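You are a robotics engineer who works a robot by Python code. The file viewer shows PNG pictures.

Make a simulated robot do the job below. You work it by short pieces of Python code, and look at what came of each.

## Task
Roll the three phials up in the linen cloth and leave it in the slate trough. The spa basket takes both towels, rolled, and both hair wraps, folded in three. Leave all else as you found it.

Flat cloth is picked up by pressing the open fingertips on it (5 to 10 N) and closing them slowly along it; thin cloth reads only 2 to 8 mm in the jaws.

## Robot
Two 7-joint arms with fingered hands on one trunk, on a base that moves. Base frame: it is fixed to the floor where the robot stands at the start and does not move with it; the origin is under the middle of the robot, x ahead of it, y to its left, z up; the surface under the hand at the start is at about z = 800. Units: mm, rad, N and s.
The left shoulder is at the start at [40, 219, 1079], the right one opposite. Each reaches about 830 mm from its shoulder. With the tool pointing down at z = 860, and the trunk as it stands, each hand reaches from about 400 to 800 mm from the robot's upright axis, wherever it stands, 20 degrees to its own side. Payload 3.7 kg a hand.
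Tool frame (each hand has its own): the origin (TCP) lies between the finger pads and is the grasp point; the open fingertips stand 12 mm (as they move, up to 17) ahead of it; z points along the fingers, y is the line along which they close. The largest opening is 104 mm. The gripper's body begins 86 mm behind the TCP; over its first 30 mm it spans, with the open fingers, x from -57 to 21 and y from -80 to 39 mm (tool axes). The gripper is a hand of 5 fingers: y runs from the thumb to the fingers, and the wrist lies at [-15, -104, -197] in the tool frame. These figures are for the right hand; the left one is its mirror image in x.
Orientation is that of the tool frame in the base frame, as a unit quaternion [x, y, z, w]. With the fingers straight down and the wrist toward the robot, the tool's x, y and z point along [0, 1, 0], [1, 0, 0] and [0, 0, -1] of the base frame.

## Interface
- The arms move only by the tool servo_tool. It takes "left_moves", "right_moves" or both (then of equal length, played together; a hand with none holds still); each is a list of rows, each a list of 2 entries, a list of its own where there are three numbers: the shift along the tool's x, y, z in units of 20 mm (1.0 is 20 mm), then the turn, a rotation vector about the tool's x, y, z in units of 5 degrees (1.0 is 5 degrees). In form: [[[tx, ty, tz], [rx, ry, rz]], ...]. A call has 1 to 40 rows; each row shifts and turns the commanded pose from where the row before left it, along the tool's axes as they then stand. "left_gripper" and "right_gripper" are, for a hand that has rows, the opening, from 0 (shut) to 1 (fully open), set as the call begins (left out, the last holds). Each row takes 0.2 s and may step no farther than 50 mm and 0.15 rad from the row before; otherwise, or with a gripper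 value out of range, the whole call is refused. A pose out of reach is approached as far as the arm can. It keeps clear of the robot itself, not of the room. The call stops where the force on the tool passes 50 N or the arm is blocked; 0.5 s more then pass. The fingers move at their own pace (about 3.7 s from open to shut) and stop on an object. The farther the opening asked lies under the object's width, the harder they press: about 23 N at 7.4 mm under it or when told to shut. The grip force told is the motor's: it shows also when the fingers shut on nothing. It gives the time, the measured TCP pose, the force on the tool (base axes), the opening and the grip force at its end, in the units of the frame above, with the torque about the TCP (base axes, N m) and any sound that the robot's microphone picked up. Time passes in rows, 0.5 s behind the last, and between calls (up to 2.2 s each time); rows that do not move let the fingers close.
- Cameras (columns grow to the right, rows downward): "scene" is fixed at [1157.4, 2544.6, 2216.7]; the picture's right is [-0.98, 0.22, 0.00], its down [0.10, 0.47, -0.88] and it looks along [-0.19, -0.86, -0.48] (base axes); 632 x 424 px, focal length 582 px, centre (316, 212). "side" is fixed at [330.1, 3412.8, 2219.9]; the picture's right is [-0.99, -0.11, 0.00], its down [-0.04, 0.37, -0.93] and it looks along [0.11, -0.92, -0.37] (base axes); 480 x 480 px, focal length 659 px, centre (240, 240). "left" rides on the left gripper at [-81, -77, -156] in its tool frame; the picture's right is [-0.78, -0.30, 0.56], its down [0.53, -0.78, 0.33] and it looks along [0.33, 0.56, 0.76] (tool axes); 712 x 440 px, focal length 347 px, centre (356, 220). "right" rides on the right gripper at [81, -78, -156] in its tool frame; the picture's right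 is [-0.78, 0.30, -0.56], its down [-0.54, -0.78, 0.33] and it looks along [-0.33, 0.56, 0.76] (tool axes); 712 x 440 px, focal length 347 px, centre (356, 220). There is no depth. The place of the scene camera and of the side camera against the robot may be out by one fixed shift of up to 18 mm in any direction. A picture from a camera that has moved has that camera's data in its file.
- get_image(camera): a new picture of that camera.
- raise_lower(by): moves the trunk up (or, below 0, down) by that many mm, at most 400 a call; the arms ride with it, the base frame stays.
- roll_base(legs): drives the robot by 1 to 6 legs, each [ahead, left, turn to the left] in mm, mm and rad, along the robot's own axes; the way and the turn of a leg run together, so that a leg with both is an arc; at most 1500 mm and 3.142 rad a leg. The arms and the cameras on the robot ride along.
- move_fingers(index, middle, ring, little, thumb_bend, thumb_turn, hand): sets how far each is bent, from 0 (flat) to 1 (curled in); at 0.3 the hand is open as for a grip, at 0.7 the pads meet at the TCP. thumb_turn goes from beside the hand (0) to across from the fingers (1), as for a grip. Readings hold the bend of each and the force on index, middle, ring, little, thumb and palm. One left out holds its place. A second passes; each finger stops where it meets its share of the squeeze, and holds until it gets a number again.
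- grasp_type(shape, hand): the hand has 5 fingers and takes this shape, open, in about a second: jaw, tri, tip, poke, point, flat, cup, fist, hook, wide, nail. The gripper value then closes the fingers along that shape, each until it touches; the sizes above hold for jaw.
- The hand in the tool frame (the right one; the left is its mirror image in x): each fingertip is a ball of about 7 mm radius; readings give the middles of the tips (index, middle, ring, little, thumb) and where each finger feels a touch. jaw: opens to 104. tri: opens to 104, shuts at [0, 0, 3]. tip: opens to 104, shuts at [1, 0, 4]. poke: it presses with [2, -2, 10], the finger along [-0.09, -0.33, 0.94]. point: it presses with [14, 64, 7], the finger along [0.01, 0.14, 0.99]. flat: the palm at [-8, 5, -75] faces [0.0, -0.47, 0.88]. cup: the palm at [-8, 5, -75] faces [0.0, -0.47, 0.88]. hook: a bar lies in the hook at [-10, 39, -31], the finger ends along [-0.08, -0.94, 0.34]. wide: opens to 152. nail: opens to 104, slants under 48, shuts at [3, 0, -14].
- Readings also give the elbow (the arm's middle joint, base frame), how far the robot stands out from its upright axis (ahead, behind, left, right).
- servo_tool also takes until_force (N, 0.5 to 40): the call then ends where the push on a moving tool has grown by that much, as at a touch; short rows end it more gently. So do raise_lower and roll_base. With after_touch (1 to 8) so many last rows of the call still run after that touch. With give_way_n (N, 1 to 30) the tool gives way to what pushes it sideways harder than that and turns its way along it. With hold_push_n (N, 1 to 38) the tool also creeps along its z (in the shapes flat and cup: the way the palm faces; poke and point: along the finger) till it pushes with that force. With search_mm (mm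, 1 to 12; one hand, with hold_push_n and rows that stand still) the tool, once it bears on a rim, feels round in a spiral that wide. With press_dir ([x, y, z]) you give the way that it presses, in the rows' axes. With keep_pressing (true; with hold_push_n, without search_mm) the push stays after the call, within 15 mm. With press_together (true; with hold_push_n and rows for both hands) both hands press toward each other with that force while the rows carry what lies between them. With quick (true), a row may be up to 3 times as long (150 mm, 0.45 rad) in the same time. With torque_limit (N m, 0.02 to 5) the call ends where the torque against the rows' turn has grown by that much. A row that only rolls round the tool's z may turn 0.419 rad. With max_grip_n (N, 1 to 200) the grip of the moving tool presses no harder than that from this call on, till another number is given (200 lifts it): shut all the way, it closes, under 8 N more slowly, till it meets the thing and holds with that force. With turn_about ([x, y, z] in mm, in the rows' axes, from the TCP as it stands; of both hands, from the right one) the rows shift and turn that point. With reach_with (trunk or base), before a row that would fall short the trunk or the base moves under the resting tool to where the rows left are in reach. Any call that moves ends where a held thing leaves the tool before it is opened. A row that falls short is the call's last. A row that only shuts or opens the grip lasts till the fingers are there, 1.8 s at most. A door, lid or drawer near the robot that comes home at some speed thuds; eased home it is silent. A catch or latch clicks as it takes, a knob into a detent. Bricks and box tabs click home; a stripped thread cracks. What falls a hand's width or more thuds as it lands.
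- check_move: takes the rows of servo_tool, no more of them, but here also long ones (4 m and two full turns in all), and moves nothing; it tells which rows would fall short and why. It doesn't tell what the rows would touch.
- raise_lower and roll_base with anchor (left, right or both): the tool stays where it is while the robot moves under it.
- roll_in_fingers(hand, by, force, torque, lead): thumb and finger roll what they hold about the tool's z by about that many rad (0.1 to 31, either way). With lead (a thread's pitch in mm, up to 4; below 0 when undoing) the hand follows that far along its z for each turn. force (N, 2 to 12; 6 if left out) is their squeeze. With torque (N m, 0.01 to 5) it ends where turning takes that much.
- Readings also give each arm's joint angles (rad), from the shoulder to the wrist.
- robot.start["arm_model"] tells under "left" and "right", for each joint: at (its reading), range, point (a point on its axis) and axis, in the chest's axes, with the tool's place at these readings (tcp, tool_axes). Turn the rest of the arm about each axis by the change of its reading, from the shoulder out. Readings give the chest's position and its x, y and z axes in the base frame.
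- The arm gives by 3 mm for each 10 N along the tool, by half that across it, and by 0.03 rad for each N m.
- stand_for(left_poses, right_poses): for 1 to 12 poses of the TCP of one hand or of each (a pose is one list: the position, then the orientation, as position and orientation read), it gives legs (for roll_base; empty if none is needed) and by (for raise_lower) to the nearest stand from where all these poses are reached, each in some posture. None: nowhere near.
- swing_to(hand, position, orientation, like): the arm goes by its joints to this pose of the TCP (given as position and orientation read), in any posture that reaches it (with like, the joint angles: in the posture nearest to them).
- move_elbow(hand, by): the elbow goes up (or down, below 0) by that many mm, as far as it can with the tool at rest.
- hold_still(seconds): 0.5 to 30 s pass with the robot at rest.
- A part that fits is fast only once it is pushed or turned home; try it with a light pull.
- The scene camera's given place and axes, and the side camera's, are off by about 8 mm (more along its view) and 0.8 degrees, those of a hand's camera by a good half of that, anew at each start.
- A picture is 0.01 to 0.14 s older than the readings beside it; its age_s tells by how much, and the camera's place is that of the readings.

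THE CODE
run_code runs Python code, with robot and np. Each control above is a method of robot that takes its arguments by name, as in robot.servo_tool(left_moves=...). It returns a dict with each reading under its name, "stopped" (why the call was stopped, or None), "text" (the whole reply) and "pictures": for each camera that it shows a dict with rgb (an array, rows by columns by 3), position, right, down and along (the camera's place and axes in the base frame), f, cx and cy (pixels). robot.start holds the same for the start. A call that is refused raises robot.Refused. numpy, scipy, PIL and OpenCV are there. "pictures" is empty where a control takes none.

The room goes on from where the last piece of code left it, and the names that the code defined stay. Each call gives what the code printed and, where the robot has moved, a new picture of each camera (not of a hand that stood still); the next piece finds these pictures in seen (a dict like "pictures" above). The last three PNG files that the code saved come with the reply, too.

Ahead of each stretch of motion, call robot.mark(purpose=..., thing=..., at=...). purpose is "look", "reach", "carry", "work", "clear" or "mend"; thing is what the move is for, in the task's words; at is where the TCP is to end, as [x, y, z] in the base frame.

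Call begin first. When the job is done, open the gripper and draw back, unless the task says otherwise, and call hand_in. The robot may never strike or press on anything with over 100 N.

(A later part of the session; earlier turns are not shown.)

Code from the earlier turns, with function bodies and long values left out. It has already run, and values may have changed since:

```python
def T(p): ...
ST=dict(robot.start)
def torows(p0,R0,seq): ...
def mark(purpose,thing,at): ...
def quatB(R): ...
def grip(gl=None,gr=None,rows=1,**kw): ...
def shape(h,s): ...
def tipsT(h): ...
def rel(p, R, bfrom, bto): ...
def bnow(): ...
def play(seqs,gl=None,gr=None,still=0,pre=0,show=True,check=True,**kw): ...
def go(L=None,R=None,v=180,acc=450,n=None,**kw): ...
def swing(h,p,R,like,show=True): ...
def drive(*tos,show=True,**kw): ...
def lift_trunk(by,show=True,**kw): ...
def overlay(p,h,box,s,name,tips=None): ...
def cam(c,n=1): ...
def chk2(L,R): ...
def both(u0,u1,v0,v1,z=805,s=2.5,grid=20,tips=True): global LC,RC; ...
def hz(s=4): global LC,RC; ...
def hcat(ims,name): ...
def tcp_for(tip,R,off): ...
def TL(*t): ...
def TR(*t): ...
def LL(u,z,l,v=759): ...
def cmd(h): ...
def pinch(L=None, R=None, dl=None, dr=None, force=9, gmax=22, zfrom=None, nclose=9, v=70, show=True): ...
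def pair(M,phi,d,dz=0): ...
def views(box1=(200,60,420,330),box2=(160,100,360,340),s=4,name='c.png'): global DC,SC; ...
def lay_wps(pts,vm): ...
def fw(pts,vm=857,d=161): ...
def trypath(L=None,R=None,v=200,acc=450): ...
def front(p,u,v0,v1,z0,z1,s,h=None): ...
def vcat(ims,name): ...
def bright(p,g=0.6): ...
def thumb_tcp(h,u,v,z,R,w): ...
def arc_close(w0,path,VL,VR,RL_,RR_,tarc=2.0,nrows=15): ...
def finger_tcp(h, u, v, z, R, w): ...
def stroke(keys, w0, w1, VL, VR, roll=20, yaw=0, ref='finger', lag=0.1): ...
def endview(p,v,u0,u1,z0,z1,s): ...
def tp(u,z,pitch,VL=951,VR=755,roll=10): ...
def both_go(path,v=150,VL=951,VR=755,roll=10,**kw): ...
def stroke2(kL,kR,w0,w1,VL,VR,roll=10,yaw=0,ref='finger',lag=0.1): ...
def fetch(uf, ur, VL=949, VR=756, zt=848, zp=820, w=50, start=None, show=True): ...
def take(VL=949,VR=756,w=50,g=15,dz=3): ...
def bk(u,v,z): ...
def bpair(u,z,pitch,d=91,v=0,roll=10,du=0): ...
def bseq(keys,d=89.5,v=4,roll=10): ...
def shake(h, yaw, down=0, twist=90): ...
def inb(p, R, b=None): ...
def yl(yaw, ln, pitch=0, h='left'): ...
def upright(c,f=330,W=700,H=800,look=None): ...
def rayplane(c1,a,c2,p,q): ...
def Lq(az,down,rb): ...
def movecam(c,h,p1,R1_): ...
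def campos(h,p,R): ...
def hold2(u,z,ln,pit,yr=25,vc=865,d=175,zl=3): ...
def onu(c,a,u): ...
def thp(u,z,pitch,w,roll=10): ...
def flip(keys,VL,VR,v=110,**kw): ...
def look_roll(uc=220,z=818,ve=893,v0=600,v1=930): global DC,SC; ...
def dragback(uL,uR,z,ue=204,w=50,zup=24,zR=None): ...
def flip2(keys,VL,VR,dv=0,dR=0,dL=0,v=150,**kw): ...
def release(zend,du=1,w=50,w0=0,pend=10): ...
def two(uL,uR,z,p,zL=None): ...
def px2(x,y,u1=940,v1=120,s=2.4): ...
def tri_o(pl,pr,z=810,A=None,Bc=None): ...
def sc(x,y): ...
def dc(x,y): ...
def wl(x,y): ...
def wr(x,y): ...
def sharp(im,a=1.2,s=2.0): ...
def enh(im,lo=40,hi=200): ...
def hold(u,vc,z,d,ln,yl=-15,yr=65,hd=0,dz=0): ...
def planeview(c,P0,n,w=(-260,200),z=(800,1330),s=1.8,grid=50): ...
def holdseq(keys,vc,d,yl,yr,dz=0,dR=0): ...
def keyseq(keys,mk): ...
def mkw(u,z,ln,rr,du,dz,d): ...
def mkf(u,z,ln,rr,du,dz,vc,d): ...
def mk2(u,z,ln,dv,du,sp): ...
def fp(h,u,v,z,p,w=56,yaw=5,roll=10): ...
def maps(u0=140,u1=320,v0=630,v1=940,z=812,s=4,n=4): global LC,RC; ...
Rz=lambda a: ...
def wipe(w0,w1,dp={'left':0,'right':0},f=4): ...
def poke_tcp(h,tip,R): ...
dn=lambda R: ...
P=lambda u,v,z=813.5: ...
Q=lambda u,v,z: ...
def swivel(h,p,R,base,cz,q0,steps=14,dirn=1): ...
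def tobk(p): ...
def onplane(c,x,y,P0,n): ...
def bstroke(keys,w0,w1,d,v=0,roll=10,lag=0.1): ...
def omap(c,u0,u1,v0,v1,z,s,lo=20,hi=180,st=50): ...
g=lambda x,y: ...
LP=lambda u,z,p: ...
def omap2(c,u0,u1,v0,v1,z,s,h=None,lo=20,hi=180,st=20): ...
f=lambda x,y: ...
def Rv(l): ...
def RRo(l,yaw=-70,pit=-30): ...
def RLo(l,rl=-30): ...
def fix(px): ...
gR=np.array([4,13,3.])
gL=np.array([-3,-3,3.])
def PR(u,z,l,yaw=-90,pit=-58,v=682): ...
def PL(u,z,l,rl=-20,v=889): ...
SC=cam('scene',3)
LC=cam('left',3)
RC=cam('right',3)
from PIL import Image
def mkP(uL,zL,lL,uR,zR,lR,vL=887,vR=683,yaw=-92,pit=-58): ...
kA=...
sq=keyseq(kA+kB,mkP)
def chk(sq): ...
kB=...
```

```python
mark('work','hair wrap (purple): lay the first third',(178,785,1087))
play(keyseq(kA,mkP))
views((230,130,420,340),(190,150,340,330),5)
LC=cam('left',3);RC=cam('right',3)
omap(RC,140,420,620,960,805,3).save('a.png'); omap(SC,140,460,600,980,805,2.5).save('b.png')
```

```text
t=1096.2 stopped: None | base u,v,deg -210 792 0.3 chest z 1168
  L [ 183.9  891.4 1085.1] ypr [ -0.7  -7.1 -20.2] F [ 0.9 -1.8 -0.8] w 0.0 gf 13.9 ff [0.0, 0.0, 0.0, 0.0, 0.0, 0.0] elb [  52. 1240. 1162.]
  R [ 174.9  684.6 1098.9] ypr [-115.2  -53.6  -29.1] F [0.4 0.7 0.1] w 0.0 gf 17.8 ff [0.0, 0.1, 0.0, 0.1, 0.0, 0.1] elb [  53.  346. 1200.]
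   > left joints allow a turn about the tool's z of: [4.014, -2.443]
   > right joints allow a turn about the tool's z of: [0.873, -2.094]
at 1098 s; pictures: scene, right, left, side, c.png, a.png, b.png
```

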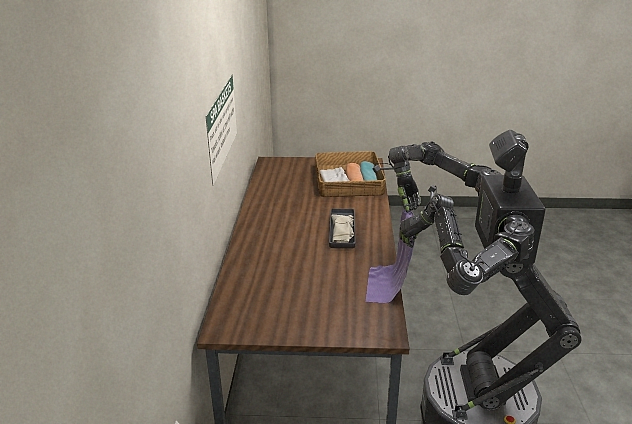

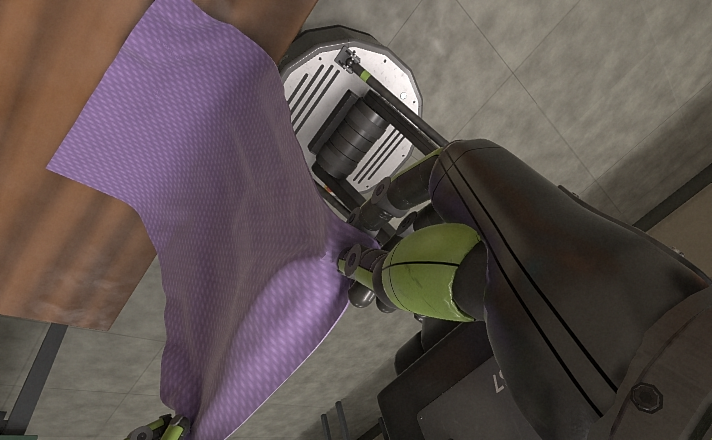

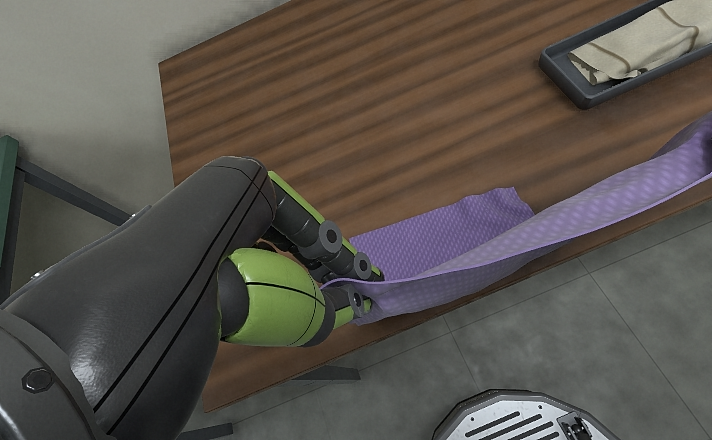

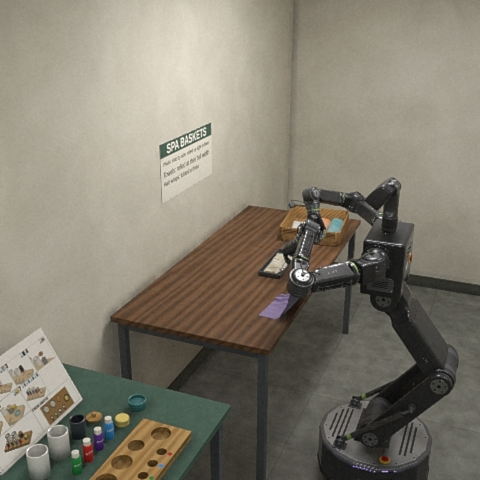

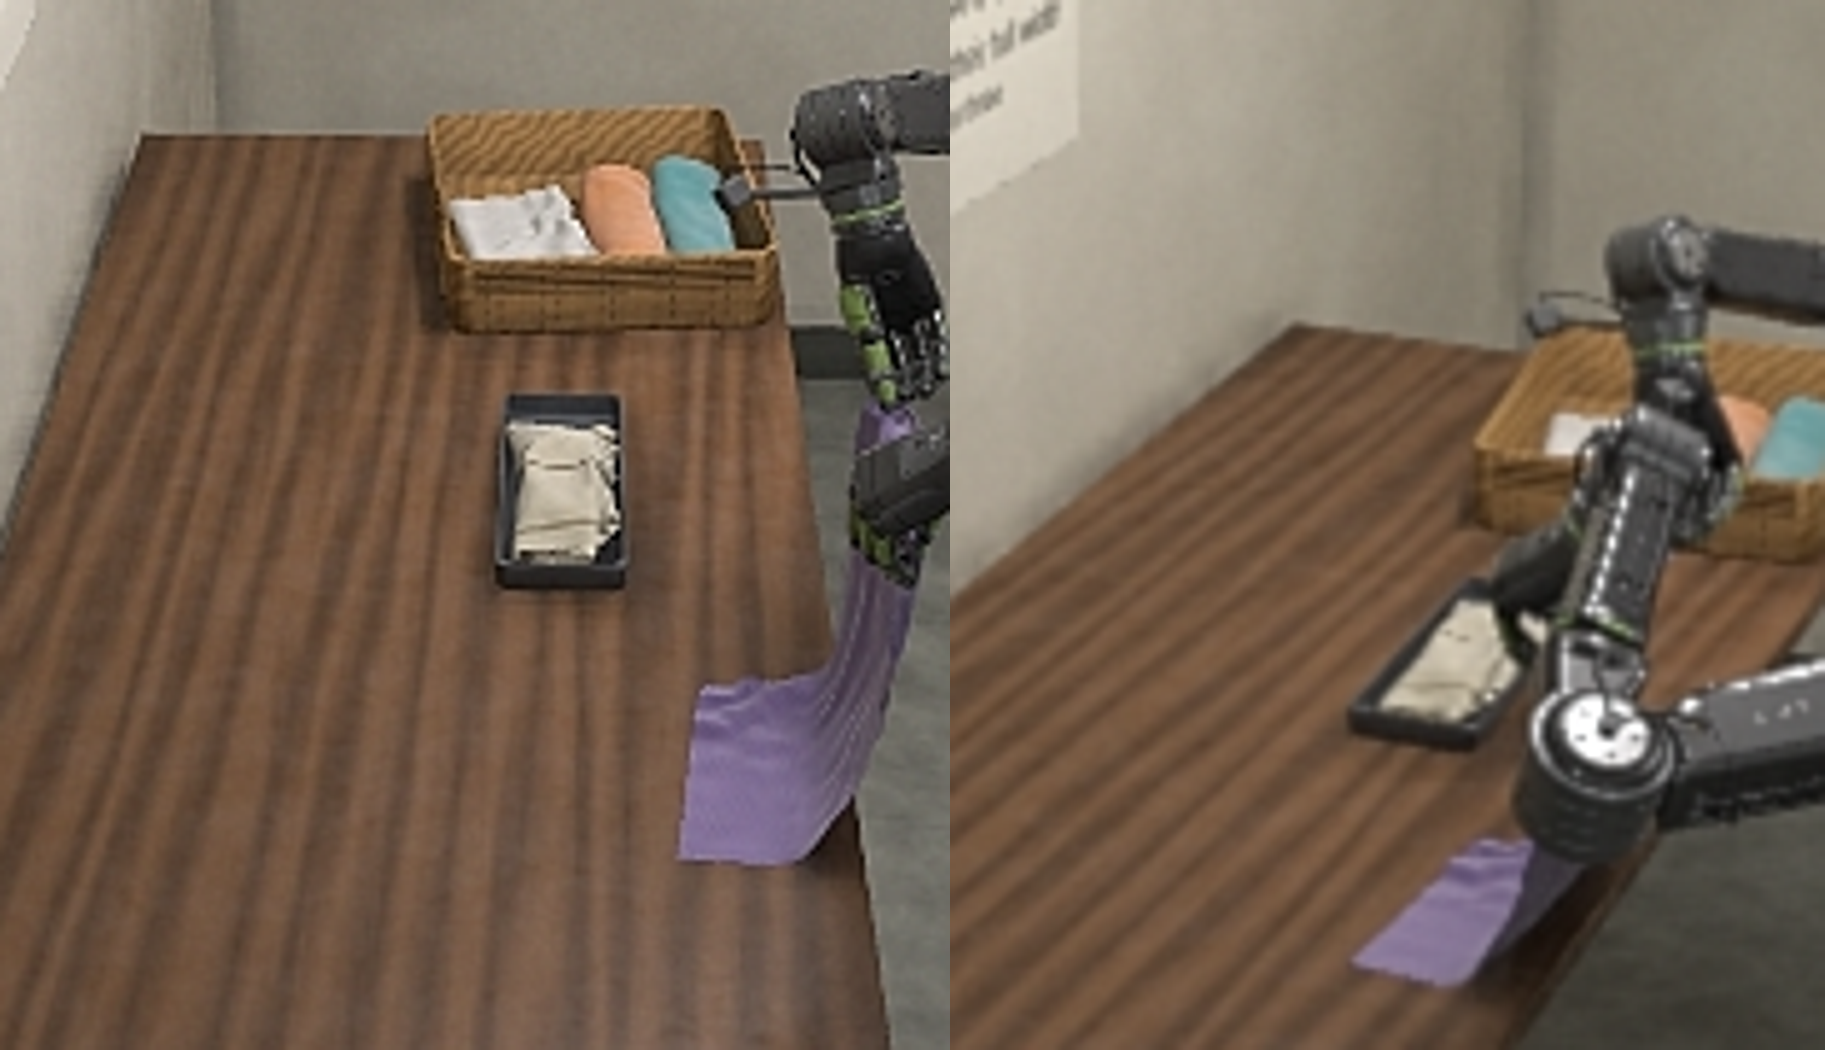

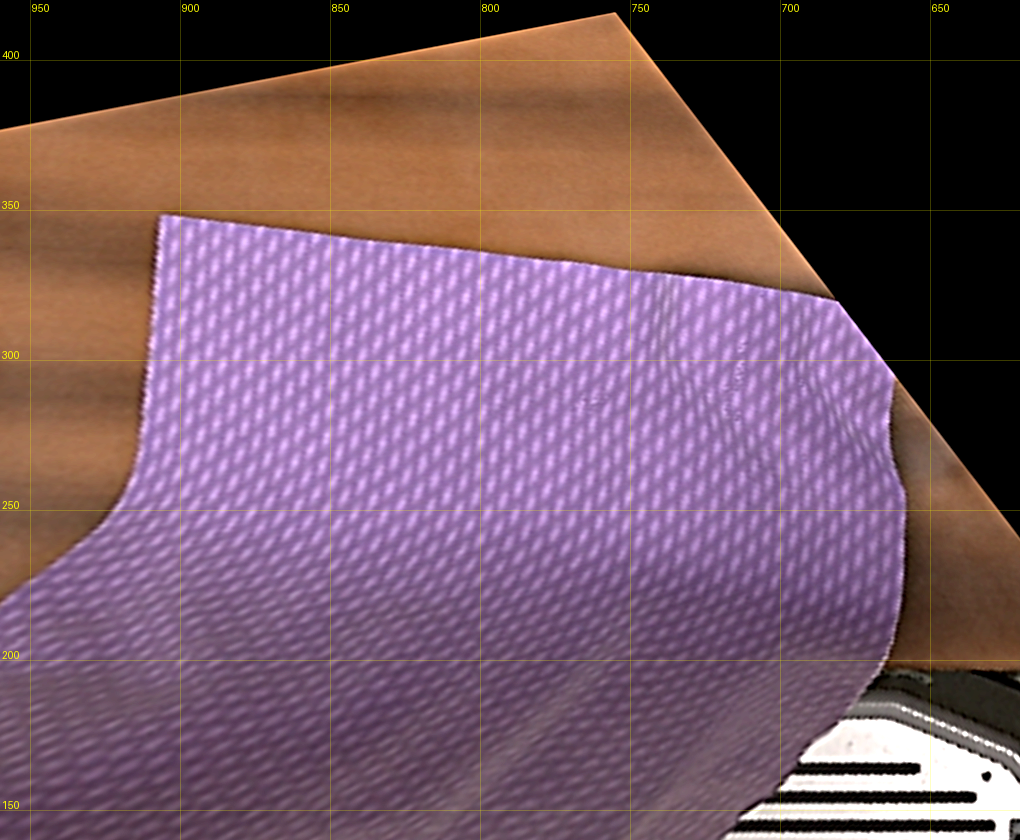

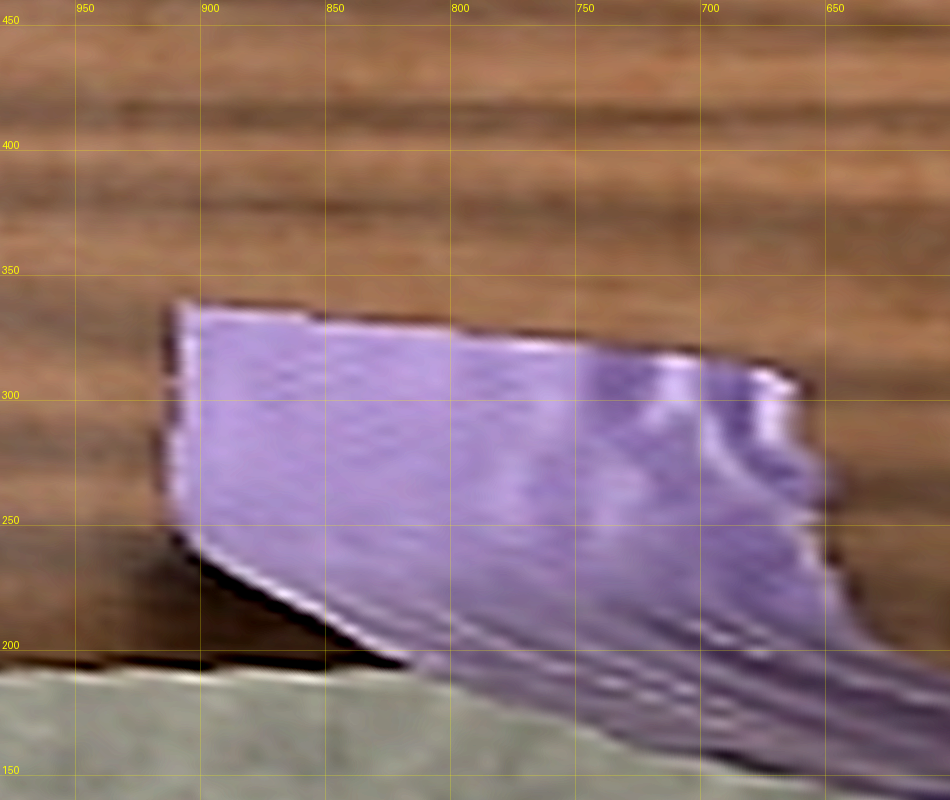

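```python
kA2=[(0,178,1087,-8,176,1085,-16),(0.5,160,1088,-9,160,1087,-17),(1.2,135,1089,-12,134,1088,-19)]
mark('work','hair wrap (purple): draw the first third square',(135,785,1088))
play(keyseq(kA2,mkP))
views((230,130,420,340),(190,150,340,330),5)
LC=cam('left',3);RC=cam('right',3)
omap(RC,140,420,620,960,805,3).save('a.png'); omap(SC,140,460,600,980,805,2.5).save('b.png')
```

```text
t=1099.3 stopped: None | base u,v,deg -210 792 0.3 chest z 1168
  L [ 137.7  891.7 1090. ] ypr [ -0.4 -11.1 -20. ] F [ 0.8 -1.9 -0.8] w 0.0 gf 13.8 ff [0.1, 0.0, 0.1, 0.1, 0.1, 0.0] elb [  49. 1243. 1170.]
  R [ 134.8  686.  1102.1] ypr [-118.8  -52.2  -33.2] F [0.5 0.9 0.2] w 0.0 gf 17.8 ff [0.1, 0.0, 0.0, 0.0, 0.0, 0.0] elb [  42.  336. 1200.]
   > left joints allow a turn about the tool's z of: [4.189, -2.269]
   > right joints allow a turn about the tool's z of: [0.698, -2.094]
at 1100 s; pictures: scene, right, left, side, c.png, a.png, b.png
```

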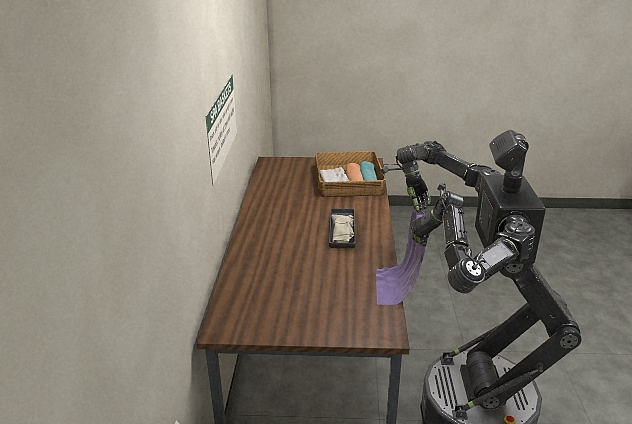

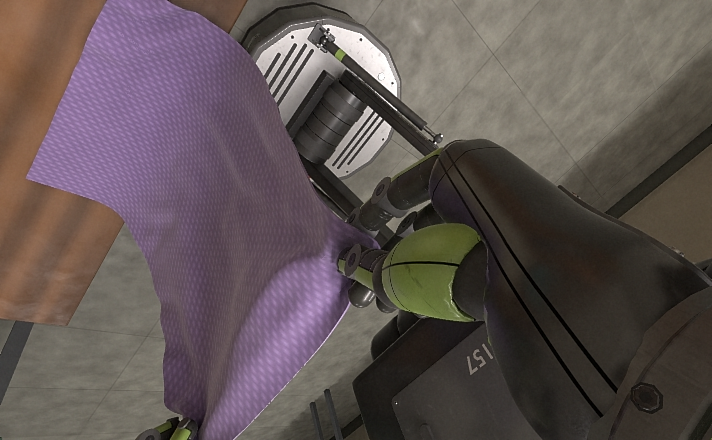

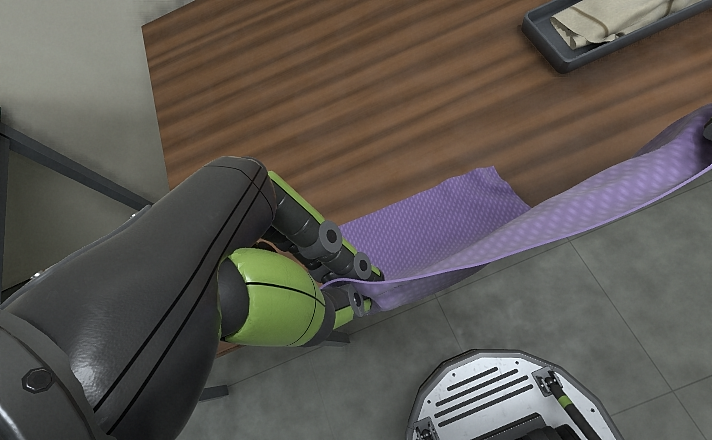

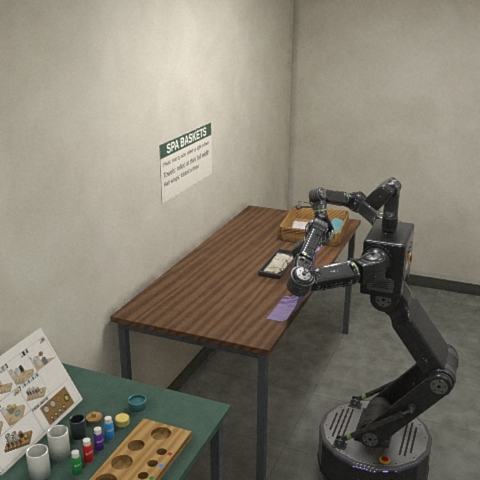

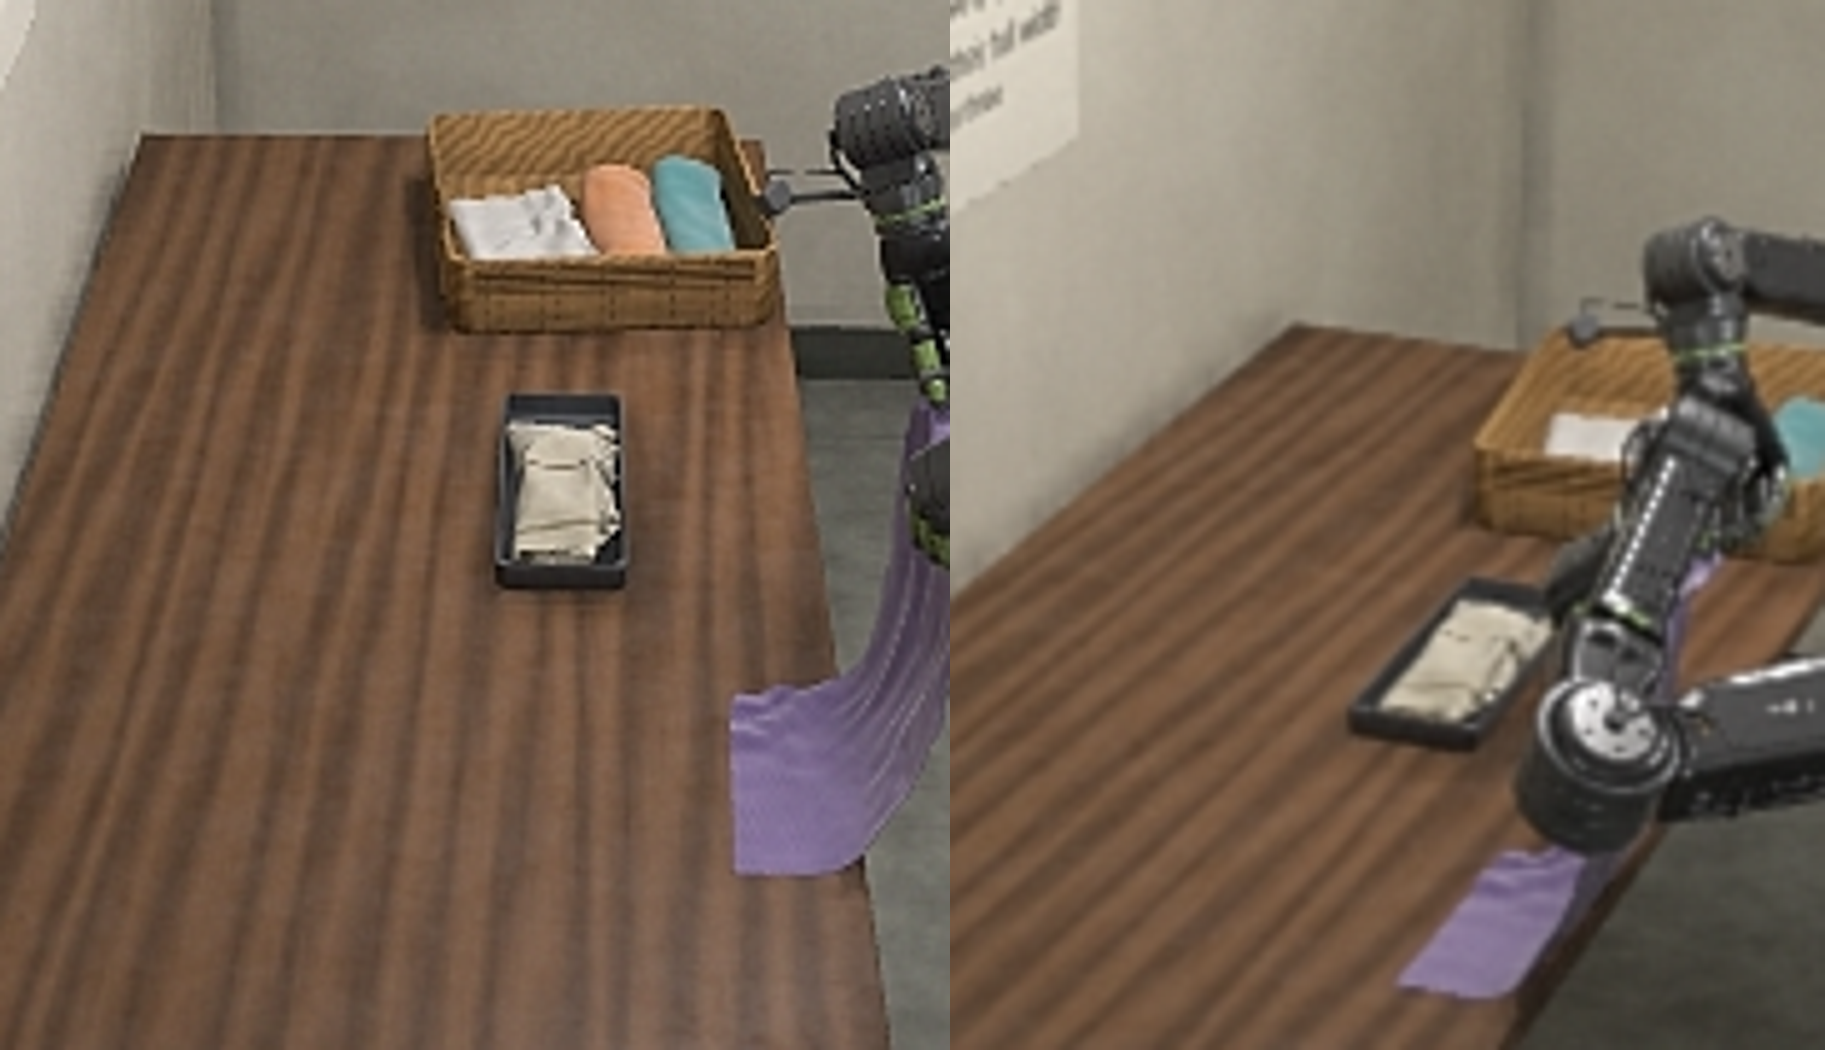

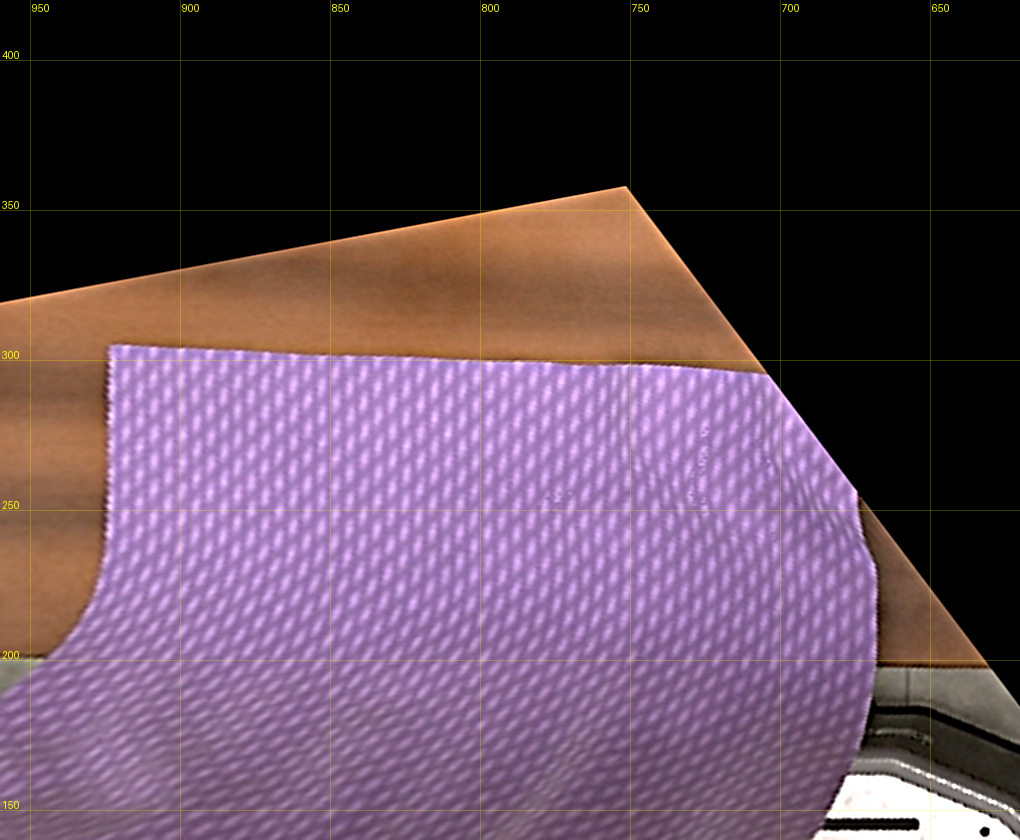

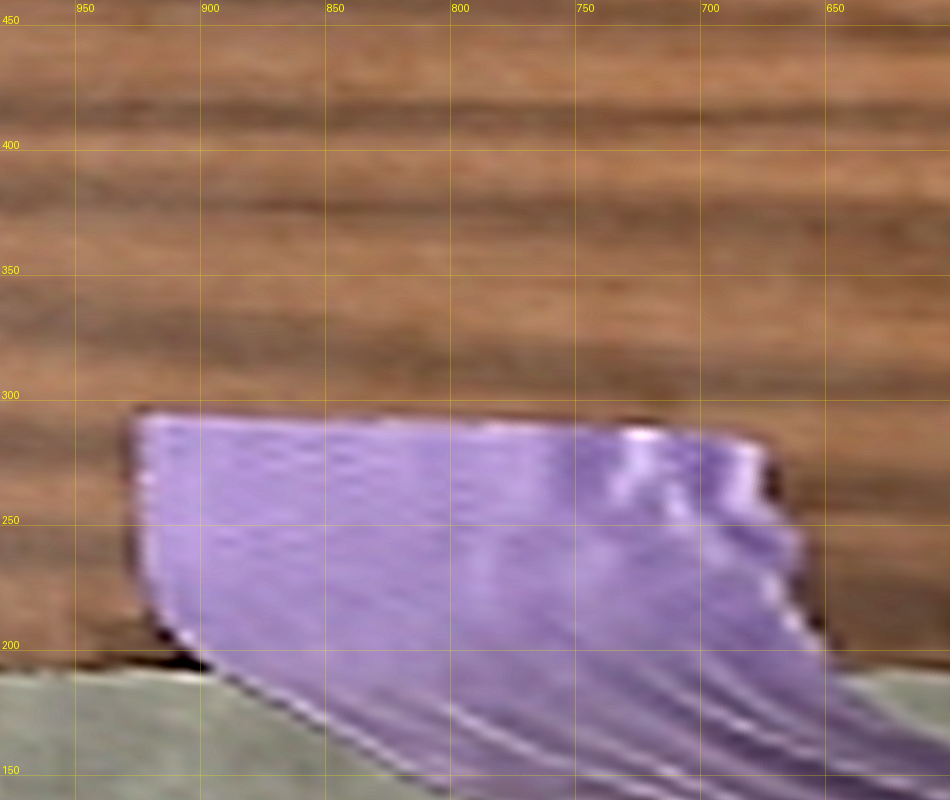

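```python
def mkQ(uL,zL,lL,uR,zR,lR,dv): return mkP(uL,zL,lL,uR,zR,lR,887+dv,683.5+dv)
kB=[(0,135,1089,-12,134,1088,-19,0),(0.6,168,1068,-13,166,1067,-20,3),(1.0,187,1046,-15,184,1045,-20,5),(1.3,205,1026,-17,202,1025,-20,6),(1.7,238,995,-20,234,994,-20,8),(2.6,306,927,-25,300,927,-20,9)]
mark('work','hair wrap (purple): lay the first fold',(306,794,927))
play(keyseq(kB,mkQ))
views((280,170,430,340),(220,190,340,330),6)
LC=cam('left',3);RC=cam('right',3)
omap(RC,120,400,620,960,808,3).save('a.png'); omap(LC,120,400,620,960,808,3).save('b.png')
```

```text
t=1103.7 stopped: None | base u,v,deg -210 792 0.3 chest z 1167
  L [313.4 899.  930.1] ypr [ -0.7 -24.  -19.8] F [ 0.6 -0.8 -0.7] w 0.0 gf 14.0 ff [0.0, 0.0, 0.0, 0.1, 0.1, 0.0] elb [  85. 1187. 1095.]
  R [300.4 699.7 938.3] ypr [-119.6  -51.6  -34.4] F [ 0.5 -0.1  0.2] w 0.0 gf 18.0 ff [0.0, 0.0, 0.0, 0.0, 0.0, 0.0] elb [ 109.  419. 1134.]
   > left joints allow a turn about the tool's z of: [1.92, -1.745]
   > right joints allow a turn about the tool's z of: [0.873, -4.014]
at 1104 s; pictures: scene, right, left, side, c.png, a.png, b.png
```

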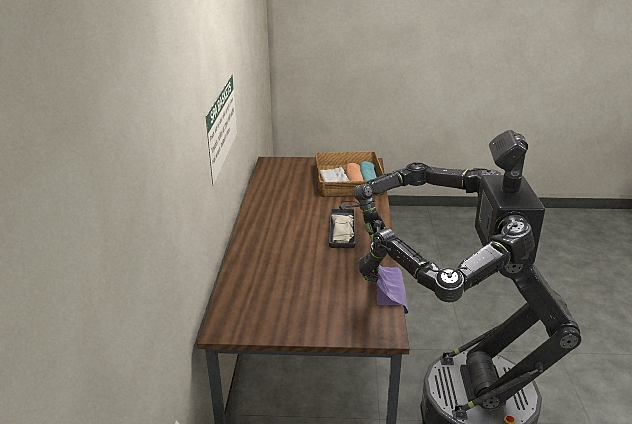

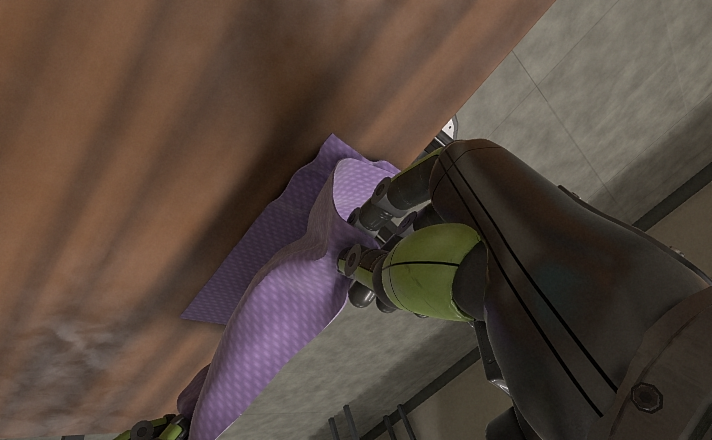

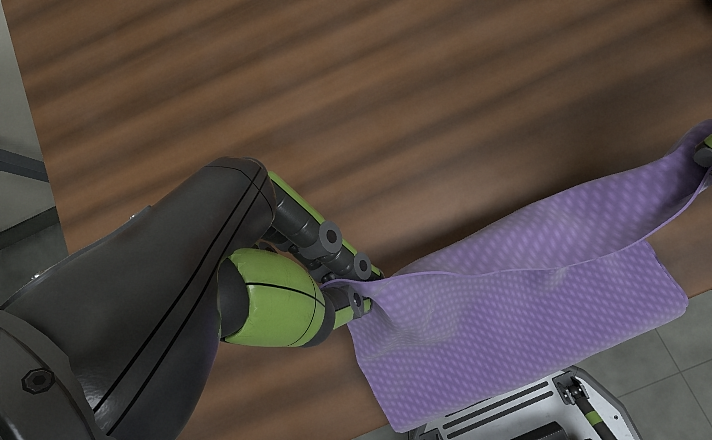

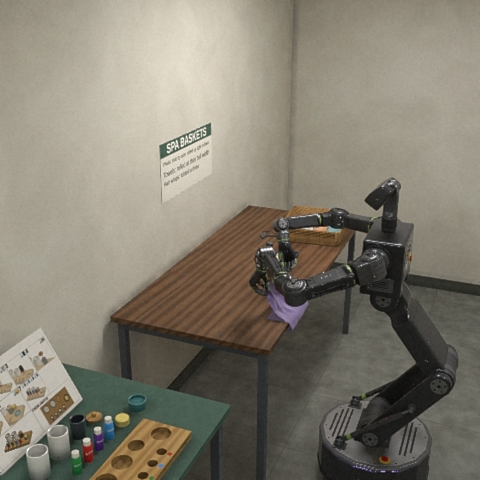

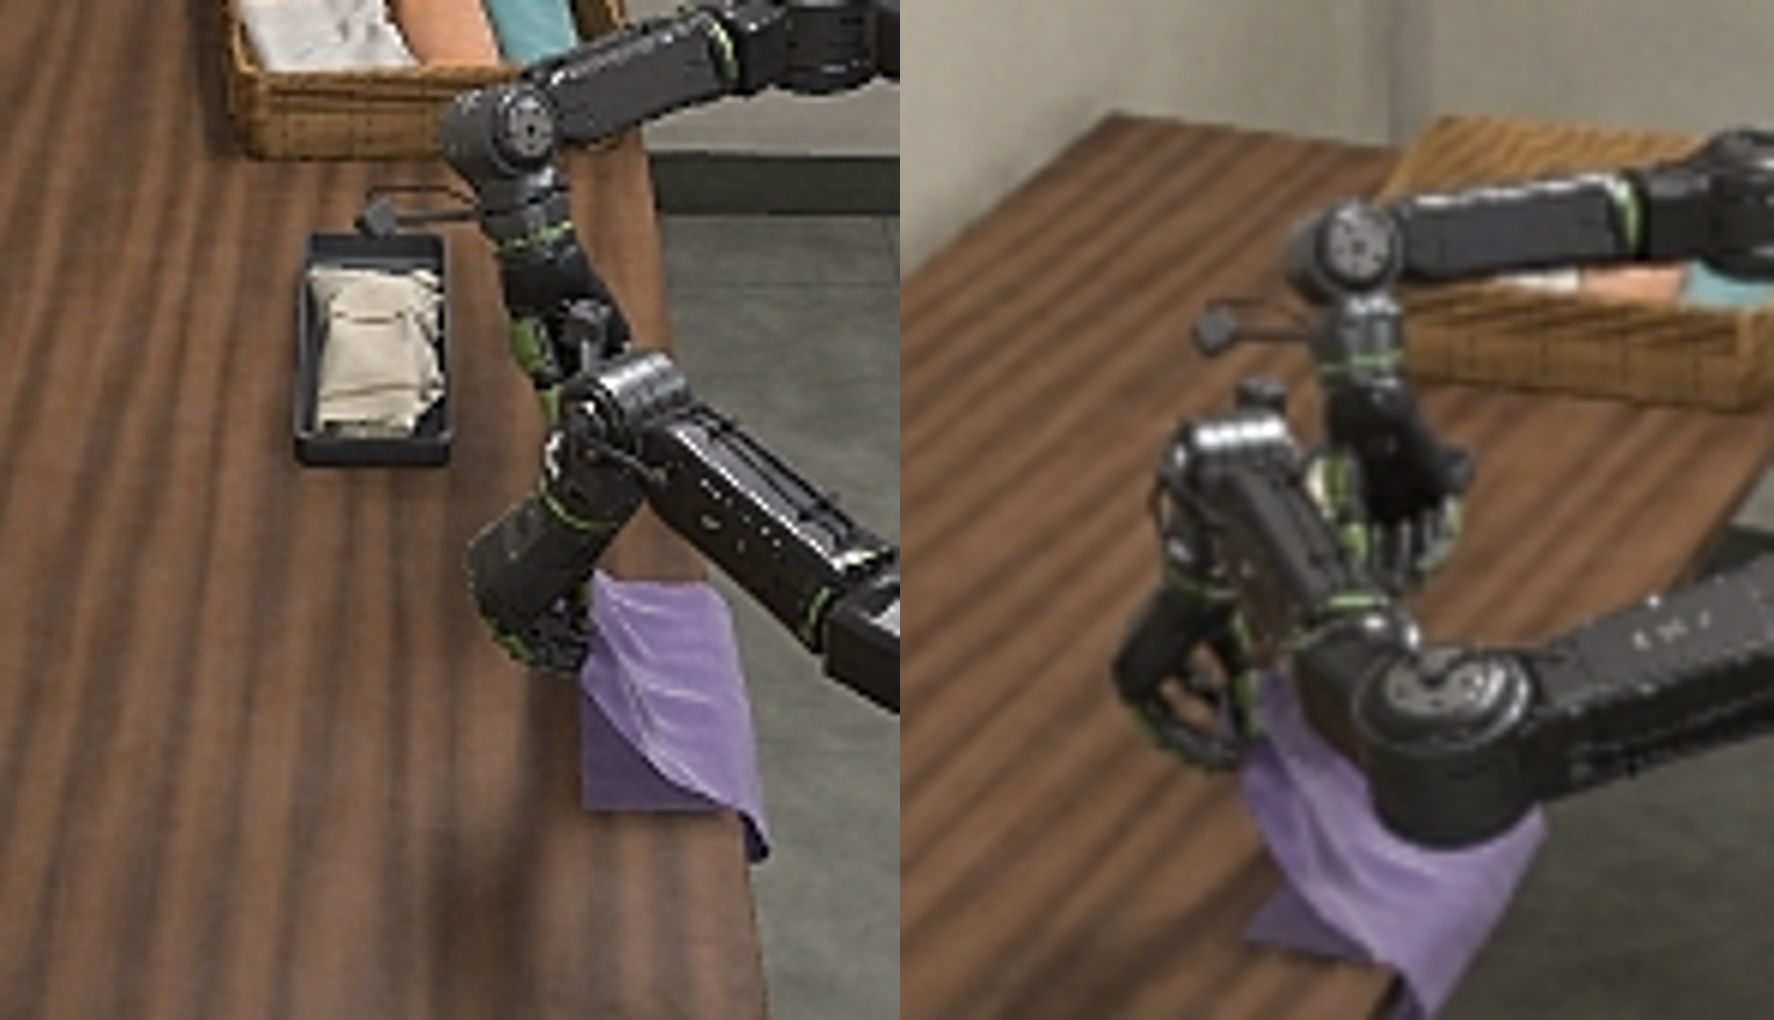

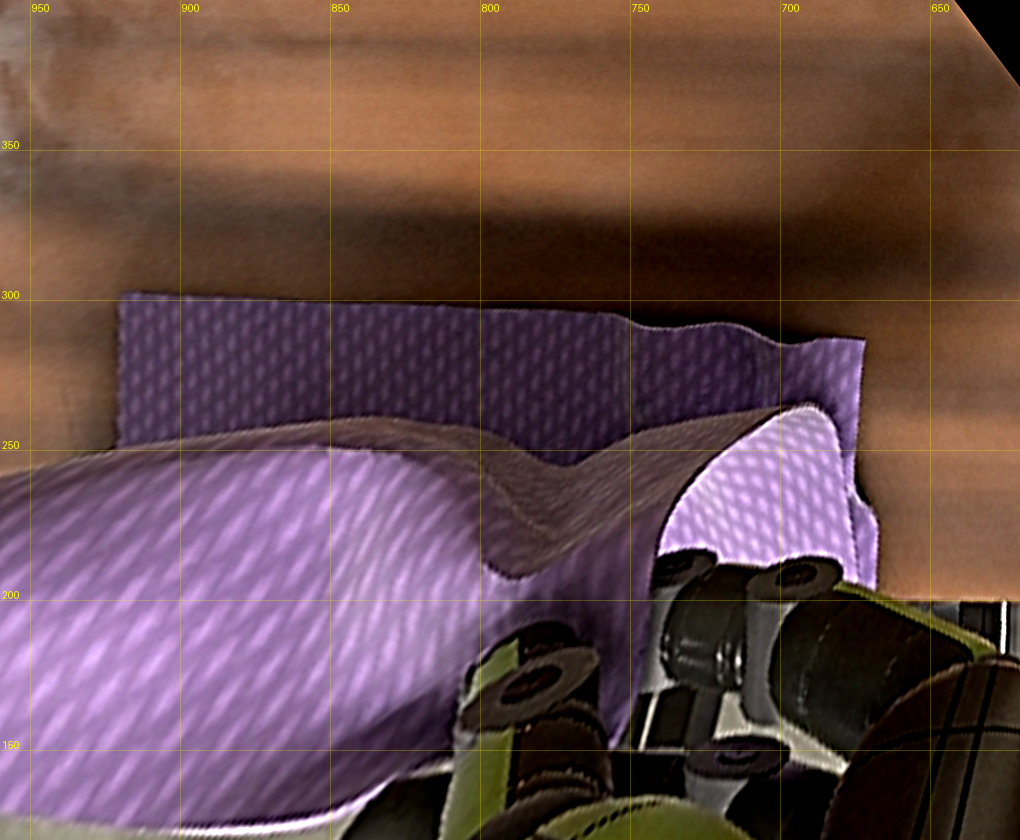

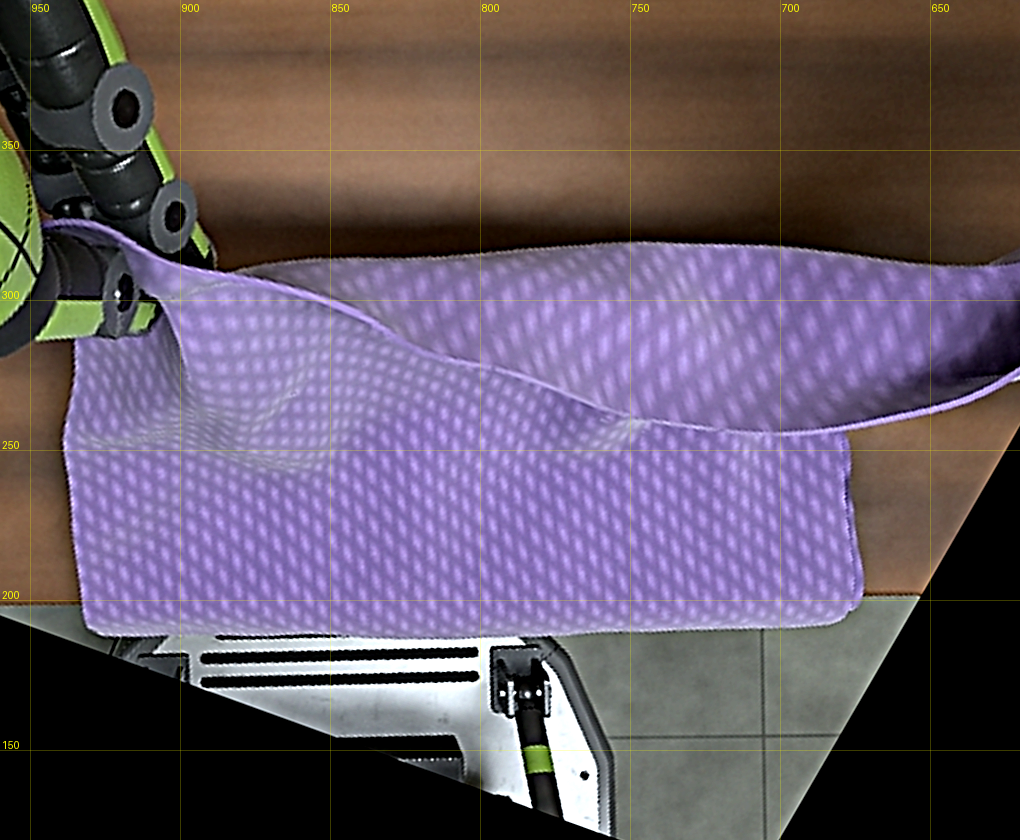

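```python
kC=[(0,306,927,-25,300,927,-20,9),(0.8,368,864,-27,357,866,-16,10),(1.6,402,832,-26,387,837,-12,10)]
mark('work','hair wrap (purple): lay the first fold',(402,795,832))
play(keyseq(kC,mkQ))
views((300,200,430,330),(230,230,330,340),7)
LC=cam('left',3);RC=cam('right',3)
omap(RC,200,480,620,960,808,3).save('a.png'); omap(LC,160,440,620,960,808,3).save('b.png')
print(tipsT('right'),tipsT('left'))
```

```text
t=1106.5 stopped: None | base u,v,deg -210 792 0.3 chest z 1167
  L [407.1 899.2 834.1] ypr [ -0.8 -24.8 -20.1] F [ 0.2 -1.2 -0.8] w 0.0 gf 13.8 ff [0.1, 0.1, 0.0, 0.0, 0.1, 0.0] elb [ 118. 1101. 1066.]
  R [383.8 698.1 849.1] ypr [-110.1  -54.9  -22.2] F [0.6 0.3 0. ] w 0.0 gf 17.8 ff [0.0, 0.0, 0.0, 0.0, 0.0, 0.1] elb [ 132.  492. 1096.]
   > left joints allow a turn about the tool's z of: [0.698, -0.873]
   > right joints allow a turn about the tool's z of: [0.175, -2.793]
[[386.5 692.1 829. ]
 [373.9 702.9 854.8]
 [356.7 699.6 855.6]
 [342.5 688.4 863.4]
 [384.7 693.1 841.1]] [[405.9 889.7 834.8]
 [408.1 907.6 824.3]
 [403.5 924.  824.6]
 [406.8 944.1 829.9]
 [400.1 899.9 833.2]]
at 1106 s; pictures: scene, right, left, side, c.png, a.png, b.png
```

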